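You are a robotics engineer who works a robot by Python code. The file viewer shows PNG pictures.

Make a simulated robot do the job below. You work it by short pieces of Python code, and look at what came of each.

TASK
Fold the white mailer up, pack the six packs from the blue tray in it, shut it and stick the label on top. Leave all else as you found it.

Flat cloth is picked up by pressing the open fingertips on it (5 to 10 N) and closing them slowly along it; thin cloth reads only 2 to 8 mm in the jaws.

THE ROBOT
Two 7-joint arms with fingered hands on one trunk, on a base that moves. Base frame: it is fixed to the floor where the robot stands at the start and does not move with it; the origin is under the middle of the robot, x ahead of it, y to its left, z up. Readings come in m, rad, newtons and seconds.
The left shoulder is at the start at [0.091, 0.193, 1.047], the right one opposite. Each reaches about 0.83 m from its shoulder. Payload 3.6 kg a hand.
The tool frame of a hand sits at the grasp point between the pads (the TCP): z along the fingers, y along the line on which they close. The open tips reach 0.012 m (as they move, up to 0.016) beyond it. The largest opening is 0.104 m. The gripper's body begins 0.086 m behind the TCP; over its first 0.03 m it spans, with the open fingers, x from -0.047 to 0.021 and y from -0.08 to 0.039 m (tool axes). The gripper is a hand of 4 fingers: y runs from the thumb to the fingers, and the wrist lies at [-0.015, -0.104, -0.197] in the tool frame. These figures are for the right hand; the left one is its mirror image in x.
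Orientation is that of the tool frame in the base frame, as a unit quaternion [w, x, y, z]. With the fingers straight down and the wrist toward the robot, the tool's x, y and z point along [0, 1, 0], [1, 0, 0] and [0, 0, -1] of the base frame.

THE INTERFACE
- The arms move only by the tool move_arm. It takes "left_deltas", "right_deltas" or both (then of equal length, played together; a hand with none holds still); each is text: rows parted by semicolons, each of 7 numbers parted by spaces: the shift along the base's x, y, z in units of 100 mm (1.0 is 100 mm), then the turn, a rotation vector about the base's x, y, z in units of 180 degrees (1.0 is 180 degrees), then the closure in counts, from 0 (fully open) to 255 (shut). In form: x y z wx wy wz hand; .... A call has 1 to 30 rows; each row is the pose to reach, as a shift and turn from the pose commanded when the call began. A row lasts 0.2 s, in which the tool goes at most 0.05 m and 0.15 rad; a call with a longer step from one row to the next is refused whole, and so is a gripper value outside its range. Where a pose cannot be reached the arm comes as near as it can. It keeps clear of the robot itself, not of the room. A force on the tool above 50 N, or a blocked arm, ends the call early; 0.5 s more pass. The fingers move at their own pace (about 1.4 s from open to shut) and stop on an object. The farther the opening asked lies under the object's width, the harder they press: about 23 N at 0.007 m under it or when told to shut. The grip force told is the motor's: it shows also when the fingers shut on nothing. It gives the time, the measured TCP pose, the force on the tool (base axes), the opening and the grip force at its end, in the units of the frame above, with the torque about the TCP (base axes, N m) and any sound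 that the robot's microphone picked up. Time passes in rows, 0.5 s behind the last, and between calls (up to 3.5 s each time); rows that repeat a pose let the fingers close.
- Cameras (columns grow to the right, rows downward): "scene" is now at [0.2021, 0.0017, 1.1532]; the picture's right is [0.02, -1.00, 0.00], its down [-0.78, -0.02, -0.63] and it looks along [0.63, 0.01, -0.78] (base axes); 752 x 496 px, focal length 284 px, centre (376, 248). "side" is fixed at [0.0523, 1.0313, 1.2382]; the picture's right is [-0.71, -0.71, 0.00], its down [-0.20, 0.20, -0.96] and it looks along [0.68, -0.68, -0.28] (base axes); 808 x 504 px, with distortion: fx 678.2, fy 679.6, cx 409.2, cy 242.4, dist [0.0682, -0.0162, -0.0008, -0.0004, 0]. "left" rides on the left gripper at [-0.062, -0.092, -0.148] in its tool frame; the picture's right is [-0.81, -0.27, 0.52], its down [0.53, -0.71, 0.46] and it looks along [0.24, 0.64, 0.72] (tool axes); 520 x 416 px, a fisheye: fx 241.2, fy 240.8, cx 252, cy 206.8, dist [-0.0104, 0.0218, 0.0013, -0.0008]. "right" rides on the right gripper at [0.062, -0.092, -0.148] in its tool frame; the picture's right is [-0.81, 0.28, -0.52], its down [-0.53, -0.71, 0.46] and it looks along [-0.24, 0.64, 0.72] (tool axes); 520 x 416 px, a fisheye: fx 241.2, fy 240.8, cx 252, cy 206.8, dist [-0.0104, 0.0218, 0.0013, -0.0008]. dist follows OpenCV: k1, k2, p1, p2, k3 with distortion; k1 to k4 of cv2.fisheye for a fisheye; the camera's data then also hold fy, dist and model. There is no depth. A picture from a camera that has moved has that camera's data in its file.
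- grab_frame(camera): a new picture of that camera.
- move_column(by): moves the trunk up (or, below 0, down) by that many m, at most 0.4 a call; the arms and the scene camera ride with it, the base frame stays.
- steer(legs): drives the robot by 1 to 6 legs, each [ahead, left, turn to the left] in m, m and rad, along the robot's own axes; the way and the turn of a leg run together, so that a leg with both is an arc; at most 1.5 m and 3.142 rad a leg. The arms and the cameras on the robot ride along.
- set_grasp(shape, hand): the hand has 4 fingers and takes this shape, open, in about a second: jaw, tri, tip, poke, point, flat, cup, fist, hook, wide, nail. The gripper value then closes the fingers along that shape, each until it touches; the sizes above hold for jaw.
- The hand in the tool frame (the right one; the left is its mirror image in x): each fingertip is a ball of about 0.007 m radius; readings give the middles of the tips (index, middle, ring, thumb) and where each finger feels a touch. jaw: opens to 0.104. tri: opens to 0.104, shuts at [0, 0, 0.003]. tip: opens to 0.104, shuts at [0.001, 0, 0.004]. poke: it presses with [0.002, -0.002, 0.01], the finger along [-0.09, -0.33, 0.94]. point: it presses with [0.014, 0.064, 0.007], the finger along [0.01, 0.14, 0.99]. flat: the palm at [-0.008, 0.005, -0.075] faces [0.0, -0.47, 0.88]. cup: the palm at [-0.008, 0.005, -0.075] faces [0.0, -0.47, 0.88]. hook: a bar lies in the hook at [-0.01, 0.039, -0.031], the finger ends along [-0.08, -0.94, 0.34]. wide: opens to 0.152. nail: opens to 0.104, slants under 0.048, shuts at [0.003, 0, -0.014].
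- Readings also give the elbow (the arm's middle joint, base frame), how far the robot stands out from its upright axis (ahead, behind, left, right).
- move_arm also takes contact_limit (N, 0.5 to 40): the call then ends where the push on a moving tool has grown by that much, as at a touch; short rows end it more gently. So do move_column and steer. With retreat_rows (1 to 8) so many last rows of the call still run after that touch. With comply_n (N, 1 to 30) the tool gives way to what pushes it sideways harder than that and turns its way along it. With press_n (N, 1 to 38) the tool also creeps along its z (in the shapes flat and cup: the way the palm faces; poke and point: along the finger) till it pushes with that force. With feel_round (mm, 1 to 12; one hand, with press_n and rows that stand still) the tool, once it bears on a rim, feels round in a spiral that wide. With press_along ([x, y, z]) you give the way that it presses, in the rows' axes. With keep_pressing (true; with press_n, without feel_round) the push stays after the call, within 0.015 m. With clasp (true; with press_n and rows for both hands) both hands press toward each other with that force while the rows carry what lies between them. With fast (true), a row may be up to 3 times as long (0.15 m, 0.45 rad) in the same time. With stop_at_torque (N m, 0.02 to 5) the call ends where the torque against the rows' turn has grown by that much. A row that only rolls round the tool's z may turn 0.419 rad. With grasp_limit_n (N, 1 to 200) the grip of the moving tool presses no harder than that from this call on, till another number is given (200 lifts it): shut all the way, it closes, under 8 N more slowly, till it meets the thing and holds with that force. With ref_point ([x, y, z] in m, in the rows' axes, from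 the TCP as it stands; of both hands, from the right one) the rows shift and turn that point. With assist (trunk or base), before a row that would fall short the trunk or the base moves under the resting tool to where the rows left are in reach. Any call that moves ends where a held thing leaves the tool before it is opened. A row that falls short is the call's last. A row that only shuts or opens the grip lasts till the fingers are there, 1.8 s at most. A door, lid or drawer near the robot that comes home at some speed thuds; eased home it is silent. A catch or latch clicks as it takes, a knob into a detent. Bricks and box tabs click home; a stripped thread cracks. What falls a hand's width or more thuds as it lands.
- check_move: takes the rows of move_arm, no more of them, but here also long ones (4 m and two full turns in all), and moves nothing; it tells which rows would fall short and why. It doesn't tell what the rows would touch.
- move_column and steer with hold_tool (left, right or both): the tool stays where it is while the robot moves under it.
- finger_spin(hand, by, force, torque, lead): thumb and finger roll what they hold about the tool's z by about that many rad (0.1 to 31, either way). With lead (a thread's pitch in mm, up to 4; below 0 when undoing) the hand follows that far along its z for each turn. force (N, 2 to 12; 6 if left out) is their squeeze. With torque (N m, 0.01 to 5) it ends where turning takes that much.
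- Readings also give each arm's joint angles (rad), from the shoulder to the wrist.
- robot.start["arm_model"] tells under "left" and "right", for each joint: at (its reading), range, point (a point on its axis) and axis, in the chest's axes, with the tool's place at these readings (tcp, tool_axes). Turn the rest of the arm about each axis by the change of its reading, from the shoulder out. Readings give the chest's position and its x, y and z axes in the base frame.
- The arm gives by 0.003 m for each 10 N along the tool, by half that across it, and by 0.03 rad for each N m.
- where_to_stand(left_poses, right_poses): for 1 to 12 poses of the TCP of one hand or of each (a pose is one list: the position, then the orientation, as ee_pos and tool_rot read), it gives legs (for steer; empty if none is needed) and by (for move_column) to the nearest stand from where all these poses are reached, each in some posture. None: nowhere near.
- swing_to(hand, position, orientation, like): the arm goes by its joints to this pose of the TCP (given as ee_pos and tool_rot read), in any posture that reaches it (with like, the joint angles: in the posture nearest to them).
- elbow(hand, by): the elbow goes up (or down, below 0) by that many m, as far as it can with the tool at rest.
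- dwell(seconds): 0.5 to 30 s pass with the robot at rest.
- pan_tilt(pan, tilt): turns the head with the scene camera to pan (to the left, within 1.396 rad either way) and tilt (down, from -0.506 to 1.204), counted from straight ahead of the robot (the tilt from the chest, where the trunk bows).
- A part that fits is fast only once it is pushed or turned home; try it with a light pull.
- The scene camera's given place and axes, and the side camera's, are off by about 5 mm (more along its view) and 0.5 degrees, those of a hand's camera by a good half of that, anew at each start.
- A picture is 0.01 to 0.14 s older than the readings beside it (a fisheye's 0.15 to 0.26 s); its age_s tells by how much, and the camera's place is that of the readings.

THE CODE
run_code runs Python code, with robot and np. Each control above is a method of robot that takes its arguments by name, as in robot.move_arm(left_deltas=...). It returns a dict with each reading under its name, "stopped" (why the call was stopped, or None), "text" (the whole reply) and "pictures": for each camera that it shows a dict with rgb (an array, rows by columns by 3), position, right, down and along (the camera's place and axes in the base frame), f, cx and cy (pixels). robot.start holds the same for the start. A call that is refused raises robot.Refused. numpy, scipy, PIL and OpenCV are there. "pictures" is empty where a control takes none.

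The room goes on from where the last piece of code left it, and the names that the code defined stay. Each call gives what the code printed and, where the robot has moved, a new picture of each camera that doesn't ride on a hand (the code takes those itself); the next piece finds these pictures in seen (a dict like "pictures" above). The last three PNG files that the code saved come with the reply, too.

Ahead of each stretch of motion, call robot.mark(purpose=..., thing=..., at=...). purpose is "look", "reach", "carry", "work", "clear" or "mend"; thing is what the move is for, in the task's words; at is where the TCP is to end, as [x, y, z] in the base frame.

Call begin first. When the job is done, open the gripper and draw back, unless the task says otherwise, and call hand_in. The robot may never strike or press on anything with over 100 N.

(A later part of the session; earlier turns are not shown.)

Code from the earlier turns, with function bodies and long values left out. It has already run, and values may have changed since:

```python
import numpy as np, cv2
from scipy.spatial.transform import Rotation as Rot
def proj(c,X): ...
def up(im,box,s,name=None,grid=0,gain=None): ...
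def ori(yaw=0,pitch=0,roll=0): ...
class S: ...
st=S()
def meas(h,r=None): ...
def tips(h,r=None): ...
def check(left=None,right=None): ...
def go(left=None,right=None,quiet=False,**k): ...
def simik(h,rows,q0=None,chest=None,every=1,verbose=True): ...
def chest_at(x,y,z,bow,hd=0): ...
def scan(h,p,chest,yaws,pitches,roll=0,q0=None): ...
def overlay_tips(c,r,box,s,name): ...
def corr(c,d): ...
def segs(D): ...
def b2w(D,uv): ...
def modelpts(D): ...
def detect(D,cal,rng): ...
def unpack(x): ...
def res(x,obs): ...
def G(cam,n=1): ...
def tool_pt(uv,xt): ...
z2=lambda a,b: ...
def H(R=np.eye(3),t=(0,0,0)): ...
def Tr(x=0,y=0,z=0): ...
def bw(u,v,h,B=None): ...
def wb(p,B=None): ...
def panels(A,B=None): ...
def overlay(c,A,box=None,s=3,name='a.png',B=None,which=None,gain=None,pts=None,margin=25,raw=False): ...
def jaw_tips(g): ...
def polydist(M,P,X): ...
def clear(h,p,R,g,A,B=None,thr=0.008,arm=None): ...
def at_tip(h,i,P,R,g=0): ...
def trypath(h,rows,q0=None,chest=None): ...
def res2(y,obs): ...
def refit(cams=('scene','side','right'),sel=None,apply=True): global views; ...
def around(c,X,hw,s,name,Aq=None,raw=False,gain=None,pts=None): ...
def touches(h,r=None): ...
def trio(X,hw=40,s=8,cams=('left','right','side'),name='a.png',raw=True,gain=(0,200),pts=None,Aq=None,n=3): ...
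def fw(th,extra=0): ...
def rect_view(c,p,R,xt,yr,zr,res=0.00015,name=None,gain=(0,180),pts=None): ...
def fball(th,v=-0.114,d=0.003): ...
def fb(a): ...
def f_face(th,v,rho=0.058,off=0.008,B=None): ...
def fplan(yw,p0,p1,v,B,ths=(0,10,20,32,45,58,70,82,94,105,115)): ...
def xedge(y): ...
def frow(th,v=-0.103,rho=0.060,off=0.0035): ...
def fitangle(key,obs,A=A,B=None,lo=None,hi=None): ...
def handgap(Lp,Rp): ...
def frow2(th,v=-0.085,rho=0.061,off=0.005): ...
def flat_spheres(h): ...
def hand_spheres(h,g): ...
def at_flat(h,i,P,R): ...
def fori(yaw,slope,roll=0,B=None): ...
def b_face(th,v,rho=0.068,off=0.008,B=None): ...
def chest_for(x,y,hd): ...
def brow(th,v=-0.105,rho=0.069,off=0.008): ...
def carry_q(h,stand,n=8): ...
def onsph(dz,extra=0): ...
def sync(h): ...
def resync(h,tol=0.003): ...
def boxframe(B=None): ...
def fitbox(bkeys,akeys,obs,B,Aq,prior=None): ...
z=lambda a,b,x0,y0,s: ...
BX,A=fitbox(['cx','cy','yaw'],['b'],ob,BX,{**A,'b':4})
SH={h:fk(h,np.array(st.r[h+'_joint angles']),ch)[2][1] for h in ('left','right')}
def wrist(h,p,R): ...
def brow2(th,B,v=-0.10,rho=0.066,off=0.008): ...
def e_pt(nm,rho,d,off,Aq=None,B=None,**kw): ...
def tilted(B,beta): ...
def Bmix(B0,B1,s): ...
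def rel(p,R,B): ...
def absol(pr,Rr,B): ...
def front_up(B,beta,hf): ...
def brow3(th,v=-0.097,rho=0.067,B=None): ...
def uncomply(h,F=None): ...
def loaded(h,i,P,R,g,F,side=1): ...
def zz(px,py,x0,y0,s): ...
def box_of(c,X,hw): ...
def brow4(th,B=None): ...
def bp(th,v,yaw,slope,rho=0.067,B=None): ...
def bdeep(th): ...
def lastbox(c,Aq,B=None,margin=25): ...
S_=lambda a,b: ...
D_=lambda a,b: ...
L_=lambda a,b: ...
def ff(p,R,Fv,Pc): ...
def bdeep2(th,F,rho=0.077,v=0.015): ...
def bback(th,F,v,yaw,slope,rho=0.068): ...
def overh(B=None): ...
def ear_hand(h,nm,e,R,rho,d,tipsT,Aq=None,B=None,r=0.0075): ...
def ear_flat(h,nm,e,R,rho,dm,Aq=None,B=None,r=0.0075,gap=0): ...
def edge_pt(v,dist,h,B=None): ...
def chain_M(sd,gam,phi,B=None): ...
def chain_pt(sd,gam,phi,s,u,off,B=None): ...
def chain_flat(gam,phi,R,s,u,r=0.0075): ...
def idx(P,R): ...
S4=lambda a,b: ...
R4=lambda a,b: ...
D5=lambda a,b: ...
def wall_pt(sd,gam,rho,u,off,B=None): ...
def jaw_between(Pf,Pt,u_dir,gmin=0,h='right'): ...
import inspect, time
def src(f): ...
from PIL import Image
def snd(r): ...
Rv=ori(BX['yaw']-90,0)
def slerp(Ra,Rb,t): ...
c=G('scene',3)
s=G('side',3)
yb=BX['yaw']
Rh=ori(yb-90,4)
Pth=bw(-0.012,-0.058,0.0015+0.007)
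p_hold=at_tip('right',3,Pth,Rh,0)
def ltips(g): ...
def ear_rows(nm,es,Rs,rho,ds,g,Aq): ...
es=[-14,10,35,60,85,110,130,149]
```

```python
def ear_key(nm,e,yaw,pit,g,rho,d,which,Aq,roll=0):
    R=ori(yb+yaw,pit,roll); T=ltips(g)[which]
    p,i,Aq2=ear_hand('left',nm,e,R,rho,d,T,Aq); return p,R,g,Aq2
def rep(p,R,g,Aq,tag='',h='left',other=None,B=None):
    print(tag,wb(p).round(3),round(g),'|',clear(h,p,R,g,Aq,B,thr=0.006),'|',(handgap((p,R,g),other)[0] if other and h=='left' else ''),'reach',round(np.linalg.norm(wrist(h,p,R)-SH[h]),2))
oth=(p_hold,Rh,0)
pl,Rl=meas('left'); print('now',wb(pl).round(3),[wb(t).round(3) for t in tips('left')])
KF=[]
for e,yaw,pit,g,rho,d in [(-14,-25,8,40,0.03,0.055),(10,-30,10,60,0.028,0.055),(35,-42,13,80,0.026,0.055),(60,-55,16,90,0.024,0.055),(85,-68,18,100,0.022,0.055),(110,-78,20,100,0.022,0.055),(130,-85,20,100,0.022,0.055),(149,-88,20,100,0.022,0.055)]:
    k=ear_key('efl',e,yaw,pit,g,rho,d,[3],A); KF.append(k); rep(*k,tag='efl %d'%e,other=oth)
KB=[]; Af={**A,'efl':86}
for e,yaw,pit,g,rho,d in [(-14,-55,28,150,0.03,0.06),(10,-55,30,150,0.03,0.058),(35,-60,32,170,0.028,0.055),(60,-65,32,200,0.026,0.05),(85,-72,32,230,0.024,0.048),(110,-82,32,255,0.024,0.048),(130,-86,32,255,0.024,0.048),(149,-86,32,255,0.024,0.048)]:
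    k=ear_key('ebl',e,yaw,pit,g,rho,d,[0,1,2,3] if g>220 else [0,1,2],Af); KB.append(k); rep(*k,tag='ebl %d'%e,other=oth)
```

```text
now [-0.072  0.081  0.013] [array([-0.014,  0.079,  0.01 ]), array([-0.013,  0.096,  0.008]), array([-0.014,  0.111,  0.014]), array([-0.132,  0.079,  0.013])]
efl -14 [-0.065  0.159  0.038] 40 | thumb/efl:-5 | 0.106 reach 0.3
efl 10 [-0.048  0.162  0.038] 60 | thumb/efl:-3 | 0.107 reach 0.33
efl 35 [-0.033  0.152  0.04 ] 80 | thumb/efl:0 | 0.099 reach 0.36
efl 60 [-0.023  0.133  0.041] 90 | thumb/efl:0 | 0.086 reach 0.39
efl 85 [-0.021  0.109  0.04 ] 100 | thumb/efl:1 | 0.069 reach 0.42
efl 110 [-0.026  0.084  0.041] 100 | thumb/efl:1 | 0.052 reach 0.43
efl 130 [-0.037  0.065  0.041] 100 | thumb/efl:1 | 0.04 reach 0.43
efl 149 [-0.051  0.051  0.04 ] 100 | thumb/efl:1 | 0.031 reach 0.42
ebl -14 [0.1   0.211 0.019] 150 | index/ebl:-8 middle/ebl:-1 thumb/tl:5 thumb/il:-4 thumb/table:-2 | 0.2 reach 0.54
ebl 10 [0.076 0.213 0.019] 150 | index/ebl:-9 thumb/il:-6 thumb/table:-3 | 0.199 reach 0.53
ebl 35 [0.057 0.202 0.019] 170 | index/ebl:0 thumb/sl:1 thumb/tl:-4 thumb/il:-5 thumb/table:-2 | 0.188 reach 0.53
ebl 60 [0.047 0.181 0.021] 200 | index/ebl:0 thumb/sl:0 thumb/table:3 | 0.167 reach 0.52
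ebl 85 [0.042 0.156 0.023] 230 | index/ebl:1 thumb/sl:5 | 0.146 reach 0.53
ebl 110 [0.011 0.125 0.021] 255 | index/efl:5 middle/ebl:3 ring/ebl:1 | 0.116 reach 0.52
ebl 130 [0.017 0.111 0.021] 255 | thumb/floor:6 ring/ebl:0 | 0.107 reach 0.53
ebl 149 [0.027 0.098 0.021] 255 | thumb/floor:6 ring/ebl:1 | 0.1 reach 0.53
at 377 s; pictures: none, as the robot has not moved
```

```python
def K(u,v,h,yaw,pit,g,Aq=None,roll=0): return (bw(u,v,h),ori(BX['yaw']+yaw,pit,roll),g,Aq or A)
def dense(start,keys,step=0.035,astep=0.12):
    "keys: (p,R,g,A) -> rows with interpolated panel angles"
    out=[]; p,R,g,Aq=start
    for k in keys:
        n=int(max(1,np.ceil(np.linalg.norm(k[0]-p)/step),np.ceil(np.linalg.norm(Rot.from_matrix(k[1]@R.T).as_rotvec())/astep),np.ceil(abs(k[2]-g)/36)))
        for j in range(1,n+1):
            t=j/n; out.append((p+(k[0]-p)*t,slerp(R,k[1],t),g+(k[2]-g)*t,{a:Aq[a]+(k[3][a]-Aq[a])*t for a in Aq}))
        p,R,g,Aq=k
    return out
KB=[]
for e,yaw,pit,g,rho,d in [(-14,-58,24,160,0.042,0.06),(10,-58,26,165,0.042,0.058),(35,-60,30,185,0.04,0.055),(60,-65,32,210,0.034,0.05),(85,-72,32,240,0.027,0.048),(110,-80,32,255,0.025,0.046),(130,-86,32,255,0.024,0.048),(149,-86,32,255,0.024,0.048)]:
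    KB.append(ear_key('ebl',e,yaw,pit,g,rho,d,[0,1,2,3] if g>220 else [0,1,2],Af))
Ab={**Af,'ebl':86}
keysF=[K(-0.076,0.095,0.026,-2,1,0),K(-0.076,0.13,0.034,-13,5,20)]+KF
keysT=[K(-0.04,0.105,0.075,-76,25,110,{**A,'efl':100}),K(-0.02,0.165,0.092,-68,25,130,Af),K(0.04,0.235,0.07,-62,24,150,Af),K(0.105,0.25,0.045,-58,24,160,Af),K(0.112,0.228,0.036,-58,24,160,Af)]
keysR=[K(0.026,0.135,0.024,-84,33,255,{**Af,'ebl':102}),K(0.02,0.19,0.035,-80,35,255,Ab)]
LR=dense((pl,Rl,0,A),keysF+keysT+KB+keysR)
for i,k in enumerate(LR): rep(*k,tag=str(i),other=oth)
print(trypath('left',[k[:3] for k in LR])[0])
```

```text
0 [-0.074  0.088  0.019] 0 |  | 0.06 reach 0.27
1 [-0.076  0.095  0.026] 0 |  | 0.064 reach 0.27
2 [-0.076  0.113  0.03 ] 10 |  | 0.074 reach 0.27
3 [-0.076  0.13   0.034] 20 |  | 0.085 reach 0.27
4 [-0.07   0.145  0.036] 30 | thumb/efl:6 | 0.095 reach 0.29
5 [-0.065  0.159  0.038] 40 | thumb/efl:-5 | 0.106 reach 0.3
6 [-0.048  0.162  0.038] 60 | thumb/efl:-3 | 0.107 reach 0.33
7 [-0.041  0.157  0.039] 70 | thumb/efl:-1 | 0.103 reach 0.34
8 [-0.033  0.152  0.04 ] 80 | thumb/efl:0 | 0.099 reach 0.36
9 [-0.028  0.142  0.04 ] 85 | thumb/efl:1 | 0.092 reach 0.37
10 [-0.023  0.133  0.041] 90 | thumb/efl:0 | 0.086 reach 0.39
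11 [-0.022  0.121  0.04 ] 95 | thumb/efl:1 | 0.077 reach 0.4
12 [-0.021  0.109  0.04 ] 100 | thumb/efl:1 | 0.069 reach 0.42
13 [-0.023  0.097  0.041] 100 | thumb/efl:0 | 0.06 reach 0.42
14 [-0.026  0.084  0.041] 100 | thumb/efl:1 | 0.052 reach 0.43
15 [-0.032  0.075  0.041] 100 | thumb/efl:0 | 0.046 reach 0.43
16 [-0.037  0.065  0.041] 100 | thumb/efl:1 | 0.04 reach 0.43
17 [-0.051  0.051  0.04 ] 100 | thumb/efl:1 | 0.031 reach 0.42
18 [-0.045  0.078  0.058] 105 | thumb/efl:-1 | 0.044 reach 0.42
19 [-0.04   0.105  0.075] 110 | thumb/efl:6 | 0.063 reach 0.42
20 [-0.03   0.135  0.084] 120 |  | 0.085 reach 0.42
21 [-0.02   0.165  0.092] 130 |  | 0.108 reach 0.43
22 [0.    0.188 0.085] 137 |  | 0.135 reach 0.46
23 [0.02  0.212 0.077] 143 |  | 0.163 reach 0.48
24 [0.04  0.235 0.07 ] 150 |  | 0.191 reach 0.51
25 [0.062 0.24  0.062] 153 |  | 0.202 reach 0.53
26 [0.083 0.245 0.053] 157 |  | 0.215 reach 0.54
27 [0.105 0.25  0.045] 160 |  | 0.229 reach 0.56
28 [0.112 0.228 0.036] 160 | index/ebl:-1 | 0.211 reach 0.56
29 [0.103 0.21  0.034] 160 | index/ebl:-9 middle/ebl:5 | 0.192 reach 0.54
30 [0.079 0.212 0.034] 165 | index/ebl:-5 | 0.191 reach 0.53
31 [0.059 0.2   0.033] 185 | index/ebl:0 | 0.179 reach 0.52
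32 [0.048 0.179 0.03 ] 210 | index/ebl:1 | 0.162 reach 0.52
33 [0.045 0.167 0.028] 225 | index/ebl:0 | 0.153 reach 0.52
34 [0.043 0.155 0.027] 240 | index/ebl:0 | 0.143 reach 0.53
35 [0.028 0.139 0.025] 248 | index/ebl:-1 middle/ebl:1 ring/ebl:4 | 0.129 reach 0.52
36 [0.013 0.124 0.022] 255 | index/ebl:5 middle/ebl:2 ring/ebl:0 | 0.115 reach 0.51
37 [0.017 0.111 0.021] 255 | thumb/floor:6 ring/ebl:0 | 0.107 reach 0.53
38 [0.027 0.098 0.021] 255 | thumb/floor:6 ring/ebl:1 | 0.1 reach 0.53
39 [0.027 0.116 0.022] 255 | middle/ebl:3 ring/ebl:-4 | 0.114 reach 0.54
40 [0.026 0.135 0.024] 255 | index/ebl:2 middle/ebl:0 ring/ebl:0 | 0.128 reach 0.54
41 [0.023 0.162 0.029] 255 |  | 0.15 reach 0.55
42 [0.02  0.19  0.035] 255 |  | 0.174 reach 0.55
err 0.000 0.0 margin [1.2  0.97 0.65 0.11 0.51 0.47 1.3 ] elb [0.38 0.44 1.05]
at 377 s; pictures: none, as the robot has not moved
```

```python
pH,RH=loaded('right',3,Pth,Rh,0,24)
print(wb(pH), wb(p_hold))
rowsR=[(bw(-0.005,-0.1297,0.021),Rv,225),(bw(-0.006,-0.128,0.024),Rv,190),(bw(-0.007,-0.126,0.027),Rv,150),(bw(-0.008,-0.123,0.028),slerp(Rv,Rh,.3),110),(bw(-0.009,-0.121,0.028),slerp(Rv,Rh,.6),75),(bw(-0.010,-0.119,0.026),Rh,38),(p_hold+[0,0,0.008],Rh,0),(p_hold+[0,0,0.003],Rh,0)]
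for t in (0.0,0.35,0.7,1,1,1): rowsR.append((p_hold+(pH-p_hold)*t,slerp(Rh,RH,t),0))
for p,R,g in rowsR[:9]: print(clear('right',p,R,g,A,thr=0.004), handgap((pl,Rl,0),(p,R,g)))
robot.mark(purpose='work', thing='hold the floor of the white mailer down', at=[float(x) for x in p_hold])
r=go(right=rowsR,grasp_limit_n=200); snd(r)
print([wb(t).round(4) for t in tips('right')])
c=G('scene',3); overlay(c,A,box=(380,220,520,380),name='a.png',s=6,raw=True)
ll=G('left',3); up(ll['rgb'],(280,0,500,150),4,'b.png',gain=(20,160))
```

```text
[-0.0114 -0.1268  0.0045] [-0.0115 -0.1169  0.0146]
index/sr:1 middle/sr:1 ring/sr:2 thumb/ir:2 (np.float64(0.078), 'wrist', 'wrist')
 (np.float64(0.077), 'wrist', 'wrist')
 (np.float64(0.076), 'wrist', 'wrist')
 (np.float64(0.071), 'wrist', 'wrist')
 (np.float64(0.066), 'wrist', 'wrist')
 (np.float64(0.06), 'wrist', 'wrist')
 (np.float64(0.056), 'wrist', 'wrist')
thumb/floor:3 index/sr:3 index/tr:3 (np.float64(0.055), 'wrist', 'wrist')
thumb/floor:-0 index/sr:3 index/tr:3 thumb/table:3 (np.float64(0.054), 'wrist', 'wrist')
t 380.8 stopped: None
  right p [ 0.59   -0.0234  0.8649] F [0.8, -2.1, 18.9] T [1.12, -0.15, -0.04] w 0.1041 gf 0.1 q [1.925, 0.265, -2.1, 1.765, -1.56, 1.775, 0.225]
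  extra {'left_mean force': [-0.93, -0.51, 30.77], 'left_still pressing with': 31, 'left_touch': [None, [0.0067, 0.0619, 0.011], None, None], 'right_mean force': [0.25, -2.82, 17.05], 'right_touch': [None, None, None, [0.0006, -0.0662, 0.005]], "right joints allow a turn about the tool's z of": [3.142, -2.793]}
  SOUND: []
[array([-0.0051, -0.1845,  0.0154]), array([-0.0222, -0.1841,  0.0146]), array([-0.0392, -0.184 ,  0.0183]), array([-0.0116, -0.0627,  0.0067])]
at 385 s; pictures: scene, side, a.png, b.png
```

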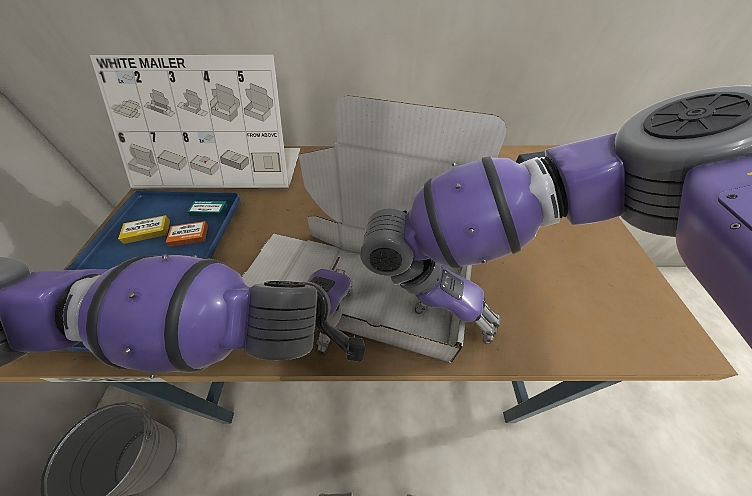

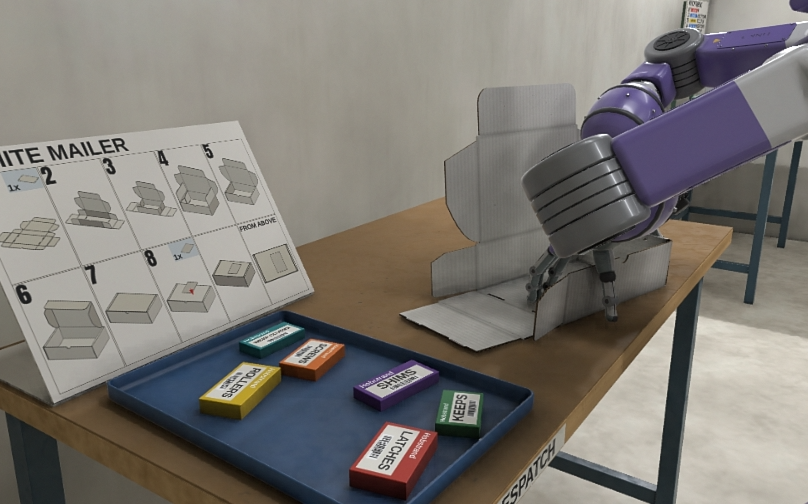

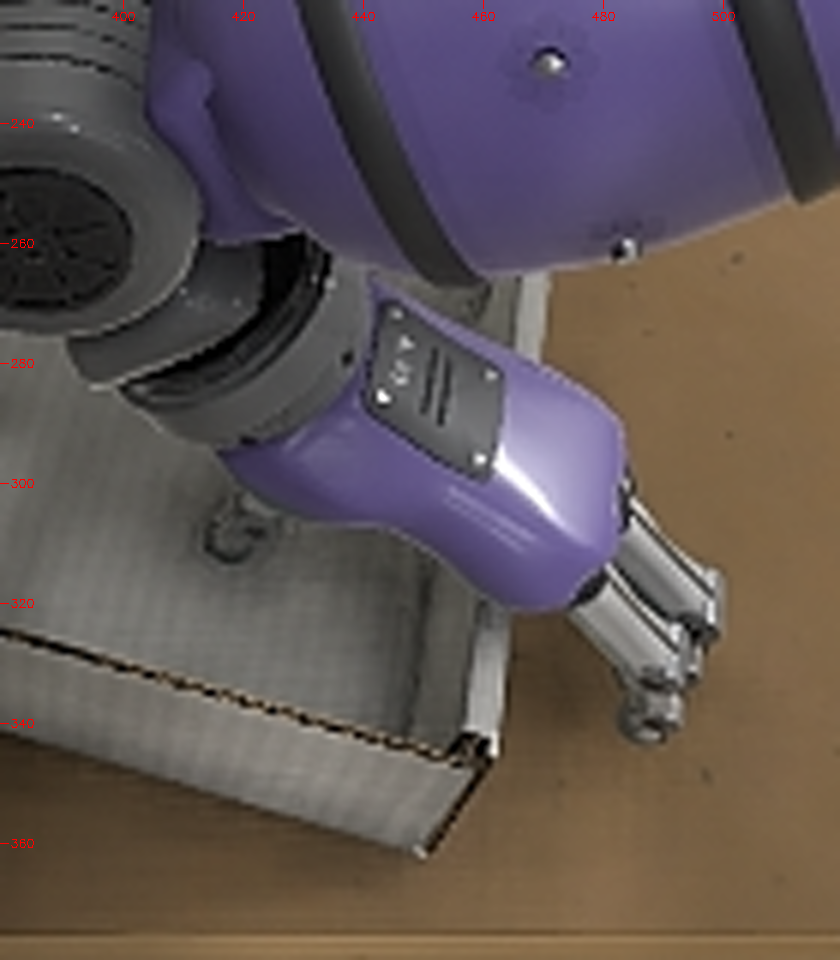

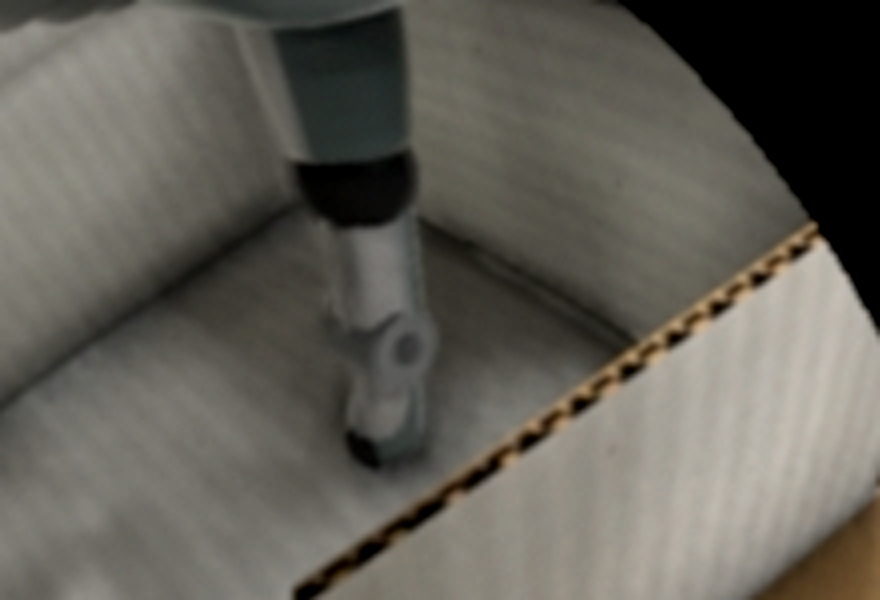

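```python
keysT=[K(-0.04,0.105,0.075,-76,25,110,{**A,'efl':100}),K(-0.02,0.165,0.092,-68,25,130,Af),K(0.04,0.235,0.07,-62,24,150,Af),K(0.112,0.255,0.045,-56,24,160,Af),K(0.119,0.228,0.036,-56,24,160,Af)]
LR=dense((pl,Rl,0,A),keysF+keysT+KB+keysR)
uncomply('left'); print(wb(st.cmd['left'][0]))
robot.mark(purpose='work', thing='left front ear of the white mailer', at=[float(x) for x in LR[17][0]])
r=go(left=[k[:3] for k in LR[:22]]); snd(r)
resync('left')
c=G('scene',3); s=G('side',3)
overlay(c,Af,name='a.png',s=3); overlay(s,Af,name='b.png',s=3)
ll=G('left',2); Image.fromarray(ll['rgb'].astype(np.uint8)).resize((1040,832)).save('c.png')
```

```text
[-0.0813  0.0803 -0.0007]
t 390.8 stopped: None
  left p [0.6164 0.268  0.9438] F [-0.3, 0.5, -0.3] T [0.01, 0.02, 0.03] w 0.0506 gf 0.1 q [1.56, 1.148, -1.511, 1.717, 2.513, -0.806, -1.508]
  extra {'right_touch': [None, None, None, [0.003, -0.067, 0.0069]], "left joints allow a turn about the tool's z of": [2.269, -0.524]}
  SOUND: []
   left tracking [ 0.004   0.0021 -0.0002] 0.75
at 397 s; pictures: scene, side, a.png, b.png, c.png
```

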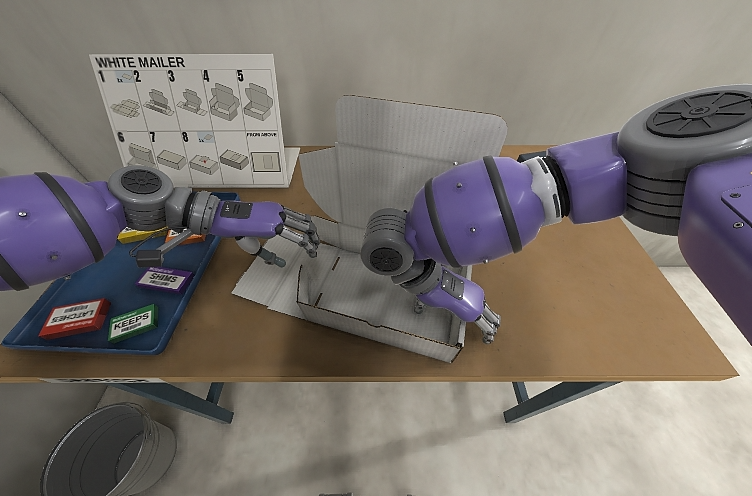

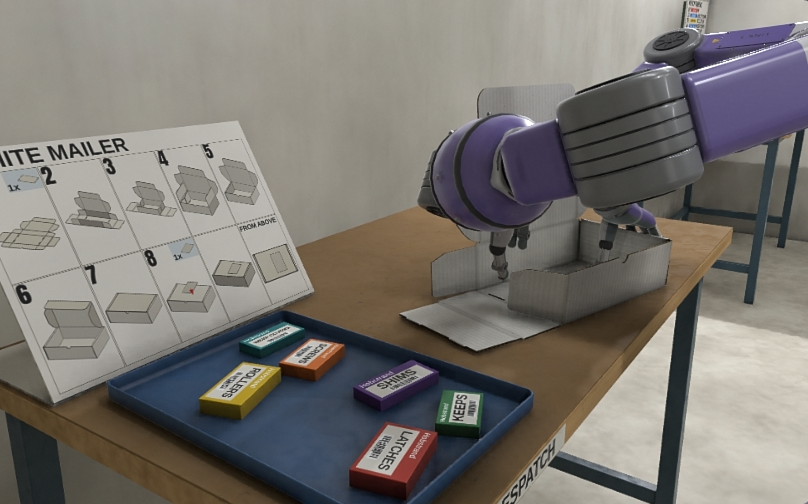

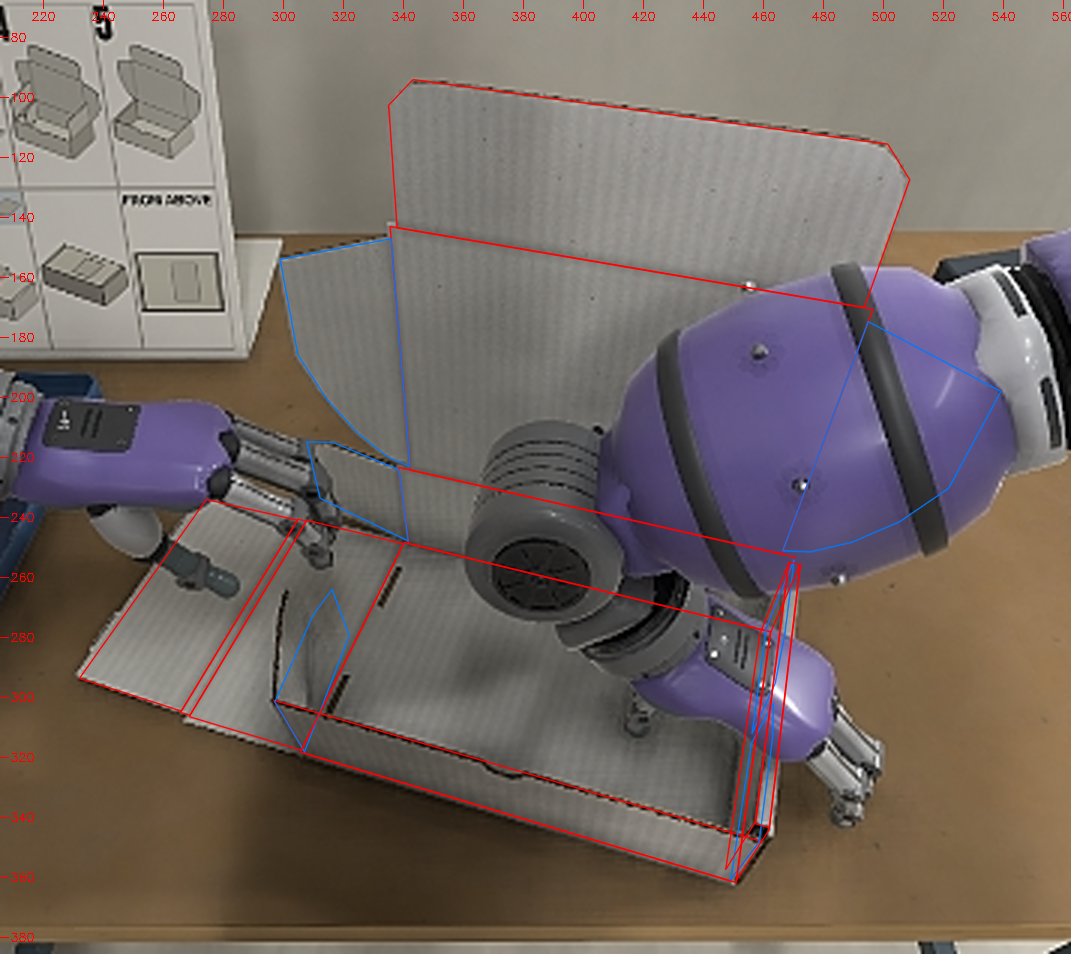

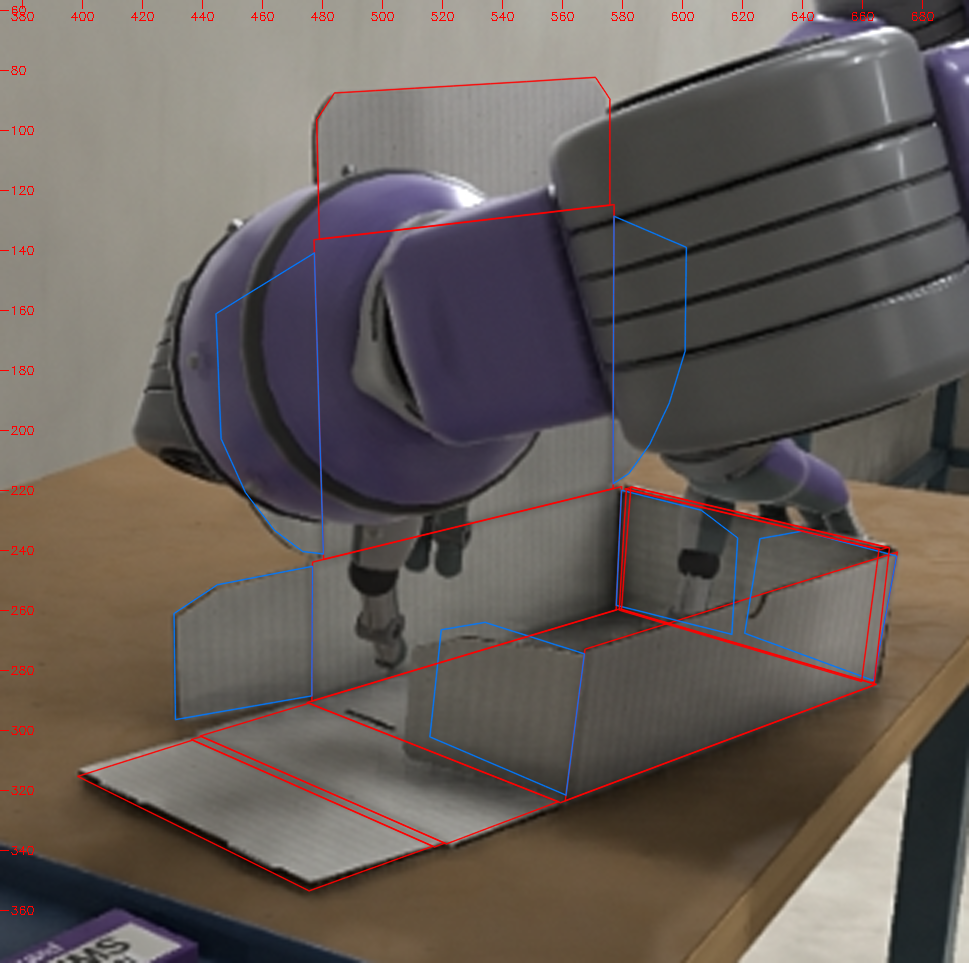

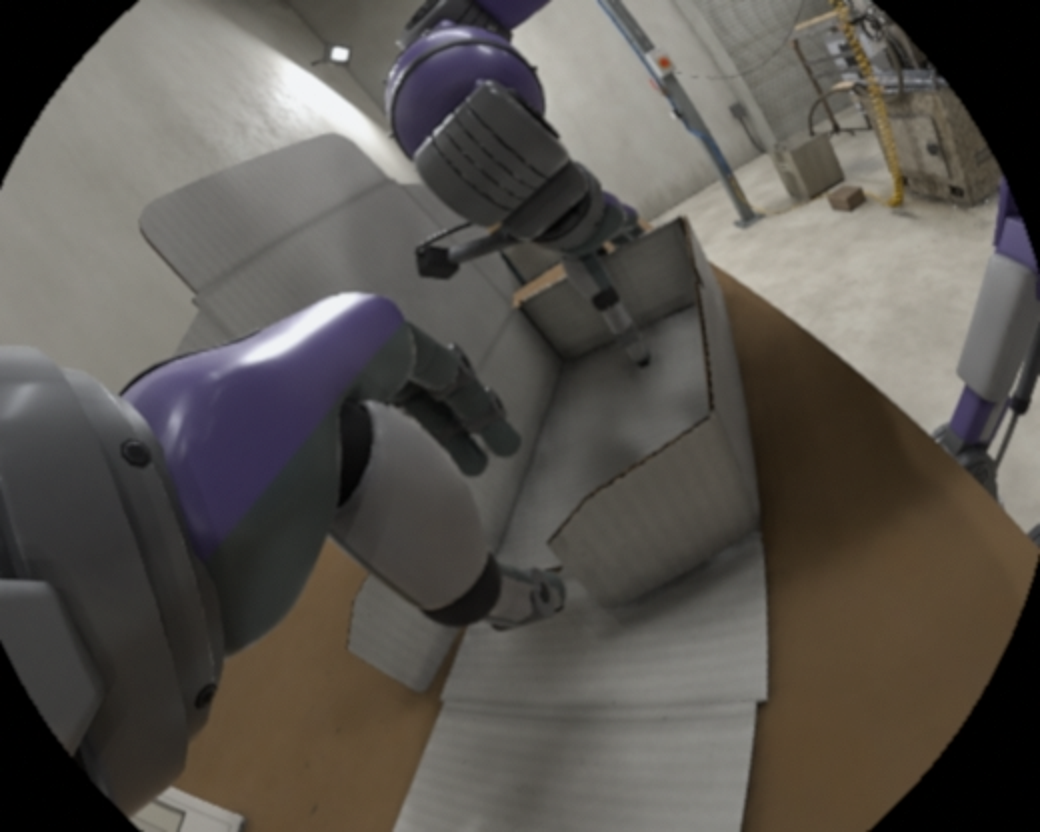

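```python
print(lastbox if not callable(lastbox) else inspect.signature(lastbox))
ll=G('left',2)
for e in (66,70,74):
    print(e,[np.round(proj(c,e_pt('efl',0.0755,d,0,A,efl=e)),1).tolist() for d in (0.0,0.055)], np.round(proj(c,e_pt('efl',0.058,0.082,0,A,efl=e)),1))
A['efl']=70
overlay(c,A,box=(260,200,360,330),s=8,name='a.png'); overlay(ll,A,box=(150,170,420,380),s=4,name='b.png')
```

```text
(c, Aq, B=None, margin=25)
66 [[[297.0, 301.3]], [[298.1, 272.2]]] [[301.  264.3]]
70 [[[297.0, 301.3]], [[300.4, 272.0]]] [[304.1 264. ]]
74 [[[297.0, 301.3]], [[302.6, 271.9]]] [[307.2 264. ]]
at 399 s; pictures: a.png, b.png
```

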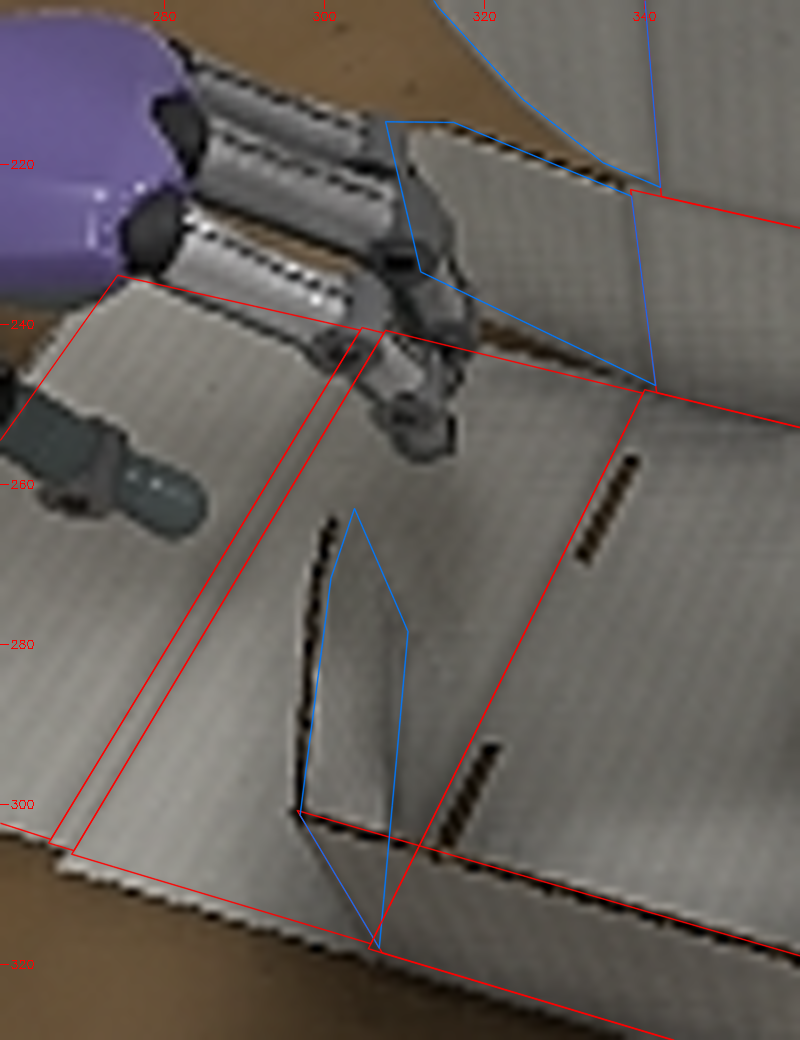

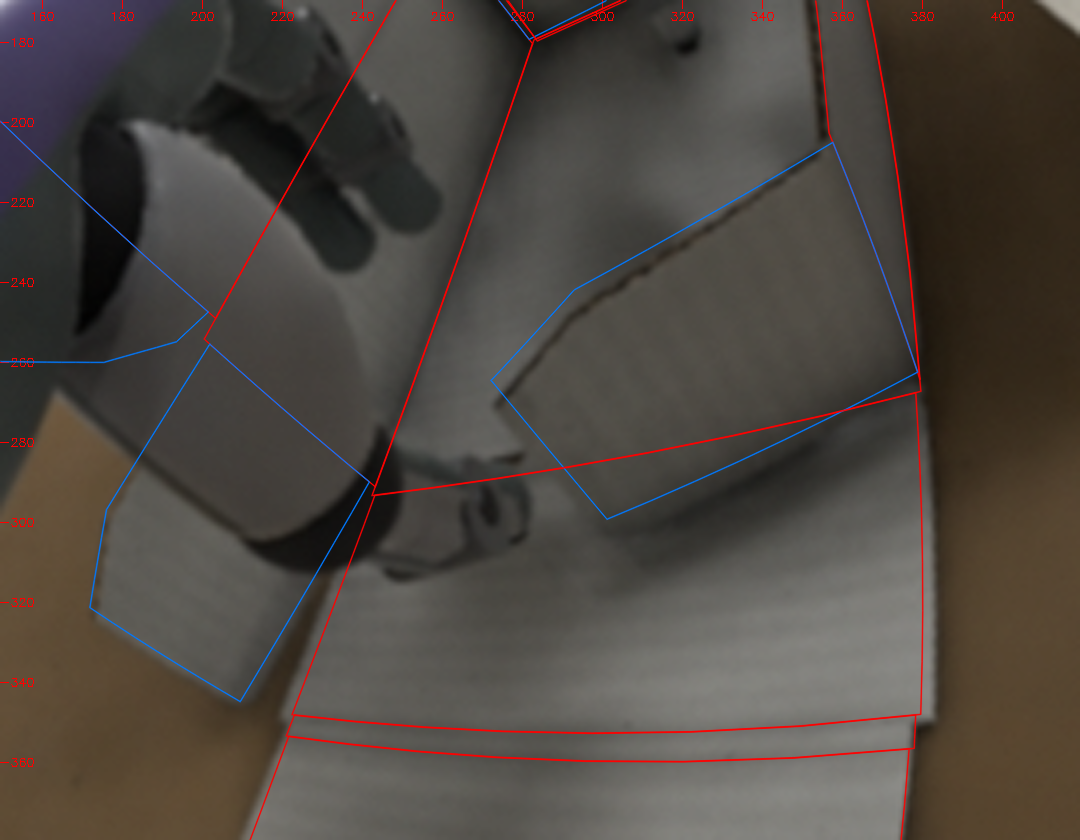

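```python
A['efl']=66; Af={**A}; Ab={**A,'ebl':86}
KB=[]
for e,yaw,pit,g,rho,d in [(-14,-58,24,160,0.042,0.06),(10,-58,26,165,0.042,0.058),(35,-60,30,185,0.04,0.055),(60,-65,32,210,0.034,0.05),(85,-72,32,240,0.027,0.048),(110,-80,32,255,0.025,0.046),(130,-86,32,255,0.024,0.048),(151,-86,32,255,0.024,0.048)]:
    KB.append(ear_key('ebl',e,yaw,pit,g,rho,d,[0,1,2,3] if g>220 else [0,1,2],Af))
keysT=[K(0.04,0.235,0.075,-62,24,150,Af),K(0.112,0.255,0.045,-56,24,160,Af),K(0.119,0.228,0.036,-56,24,160,Af)]
keysR=[K(0.029,0.112,0.022,-85,33,255,{**Af,'ebl':130}),K(0.03,0.135,0.024,-84,33,255,{**Af,'ebl':102}),K(0.035,0.16,0.028,-82,34,255,Ab),K(0.03,0.195,0.035,-80,35,255,Ab)]
pl,Rl=st.cmd['left']
LR=dense((pl,Rl,st.g['left'],Af),keysT+KB); LR+= [LR[-1]]*2; LR+=dense(LR[-1],keysR)
for i,k in enumerate(LR): rep(*k,tag=str(i),other=oth)
print(trypath('left',[k[:3] for k in LR])[0]); print(check(left=[k[:3] for k in LR])[:100])
```

```text
0 [0.002 0.19  0.086] 137 |  | 0.136 reach 0.46
1 [0.021 0.213 0.081] 143 |  | 0.162 reach 0.48
2 [0.04  0.235 0.075] 150 |  | 0.19 reach 0.51
3 [0.064 0.242 0.065] 153 |  | 0.204 reach 0.53
4 [0.088 0.248 0.055] 157 |  | 0.219 reach 0.55
5 [0.112 0.255 0.045] 160 |  | 0.235 reach 0.57
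6 [0.119 0.228 0.036] 160 |  | 0.211 reach 0.56
7 [0.103 0.21  0.034] 160 | index/ebl:-9 middle/ebl:5 | 0.192 reach 0.54
8 [0.079 0.212 0.034] 165 | index/ebl:-5 | 0.191 reach 0.53
9 [0.059 0.2   0.033] 185 | index/ebl:0 | 0.179 reach 0.52
10 [0.048 0.179 0.03 ] 210 | index/ebl:1 | 0.162 reach 0.52
11 [0.045 0.167 0.028] 225 | index/ebl:0 | 0.153 reach 0.52
12 [0.043 0.155 0.027] 240 | index/ebl:0 | 0.143 reach 0.53
13 [0.028 0.139 0.025] 248 | index/ebl:-1 middle/ebl:1 ring/ebl:4 | 0.129 reach 0.52
14 [0.013 0.124 0.022] 255 | index/ebl:5 middle/ebl:2 ring/ebl:0 | 0.115 reach 0.51
15 [0.017 0.111 0.021] 255 | thumb/floor:6 ring/ebl:0 | 0.107 reach 0.53
16 [0.029 0.097 0.021] 255 | thumb/floor:6 ring/ebl:0 | 0.099 reach 0.53
17 [0.029 0.097 0.021] 255 | thumb/floor:6 ring/ebl:0 | 0.099 reach 0.53
18 [0.029 0.097 0.021] 255 | thumb/floor:6 ring/ebl:0 | 0.099 reach 0.53
19 [0.029 0.112 0.022] 255 | middle/ebl:2 ring/ebl:-6 | 0.112 reach 0.54
20 [0.03  0.135 0.024] 255 | index/ebl:1 middle/ebl:-0 ring/ebl:-1 | 0.129 reach 0.54
21 [0.035 0.16  0.028] 255 |  | 0.151 reach 0.55
22 [0.033 0.178 0.031] 255 |  | 0.165 reach 0.56
23 [0.03  0.195 0.035] 255 |  | 0.18 reach 0.56
err 0.000 0.0 margin [1.44 0.98 1.12 0.85 0.35 0.45 1.27] elb [0.39 0.44 1.05]
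check: every row is in reach
left fingertips at the last pose, as now bent (base frame): [[0.662, 0.261, 0.9], [0.679, 0.261, 0.9], [0.695, 0.265, 0.903], [0.665, 0.316, 0.863]]
every row is in reach
left fingertips at the last pose, as now bent (base frame): [[0.662, 0.261, 0.
at 401 s; pictures: scene, side
```

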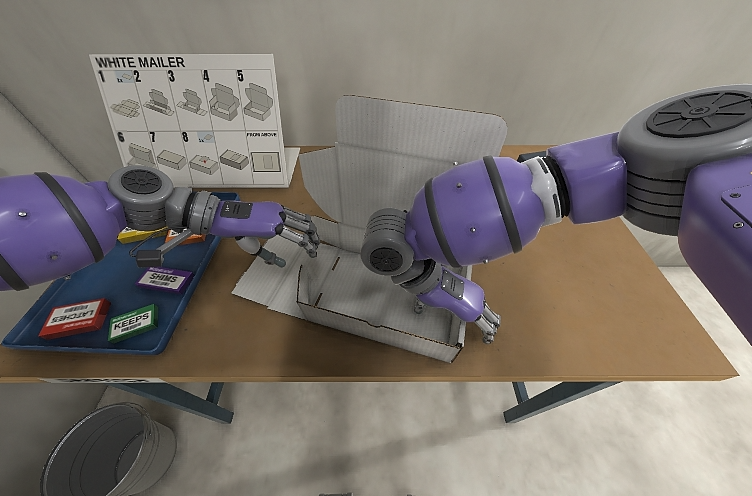

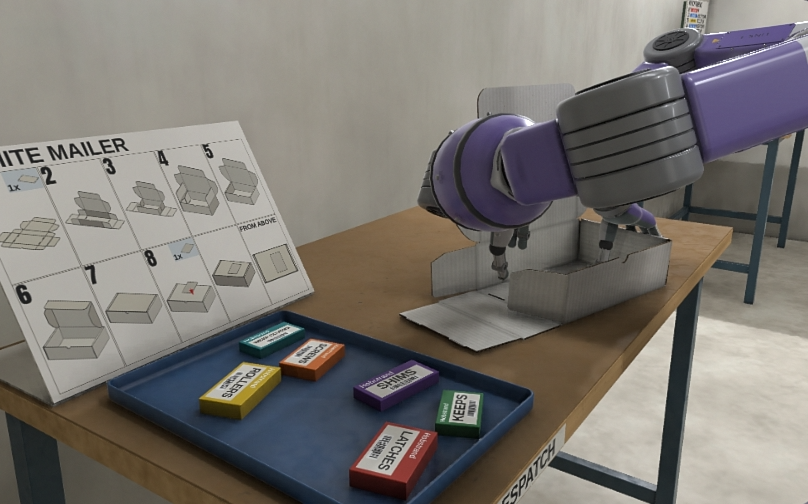

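```python
robot.mark(purpose='reach', thing='left back ear of the white mailer', at=[float(x) for x in LR[6][0]])
r=go(left=[k[:3] for k in LR[:7]])
if r['stopped'] is None and np.linalg.norm(r['left_contact_force'])<3:
    robot.mark(purpose='work', thing='left back ear of the white mailer', at=[float(x) for x in LR[16][0]])
    r=go(left=[k[:3] for k in LR[7:17]]); snd(r)
c=G('scene',3); ll=G('left',3); Aq={**A,'ebl':151}
overlay(c,Aq,box=(250,170,400,330),s=6,name='a.png'); overlay(ll,Aq,box=(100,60,440,400),s=3,name='b.png')
```

```text
t 404.0 stopped: None
  left p [0.7585 0.3137 0.8844] F [0.2, -0.5, 0.1] T [-0.02, -0.02, 0.02] w 0.0402 gf 0.2 q [1.449, 0.709, -1.255, 0.918, 2.41, -1.009, -1.566]
  extra {'right_touch': [None, None, None, [0.0031, -0.0671, 0.0073]], "left joints allow a turn about the tool's z of": [0.349, -0.698]}
t 406.8 stopped: None
  left p [0.6539 0.1928 0.8713] F [-0.8, 1.0, 0.6] T [0.03, -0.02, 0.01] w 0.0061 gf 23.4 q [1.318, 0.653, -1.23, 1.141, 2.407, -1.241, -1.744]
  extra {'left_touch': [None, None, [0.0347, 0.0229, -0.0094], None], 'right_touch': [None, None, None, [0.0031, -0.067, 0.0076]], "left joints allow a turn about the tool's z of": [1.571, -1.047]}
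  SOUND: []
at 410 s; pictures: scene, side, a.png, b.png
```

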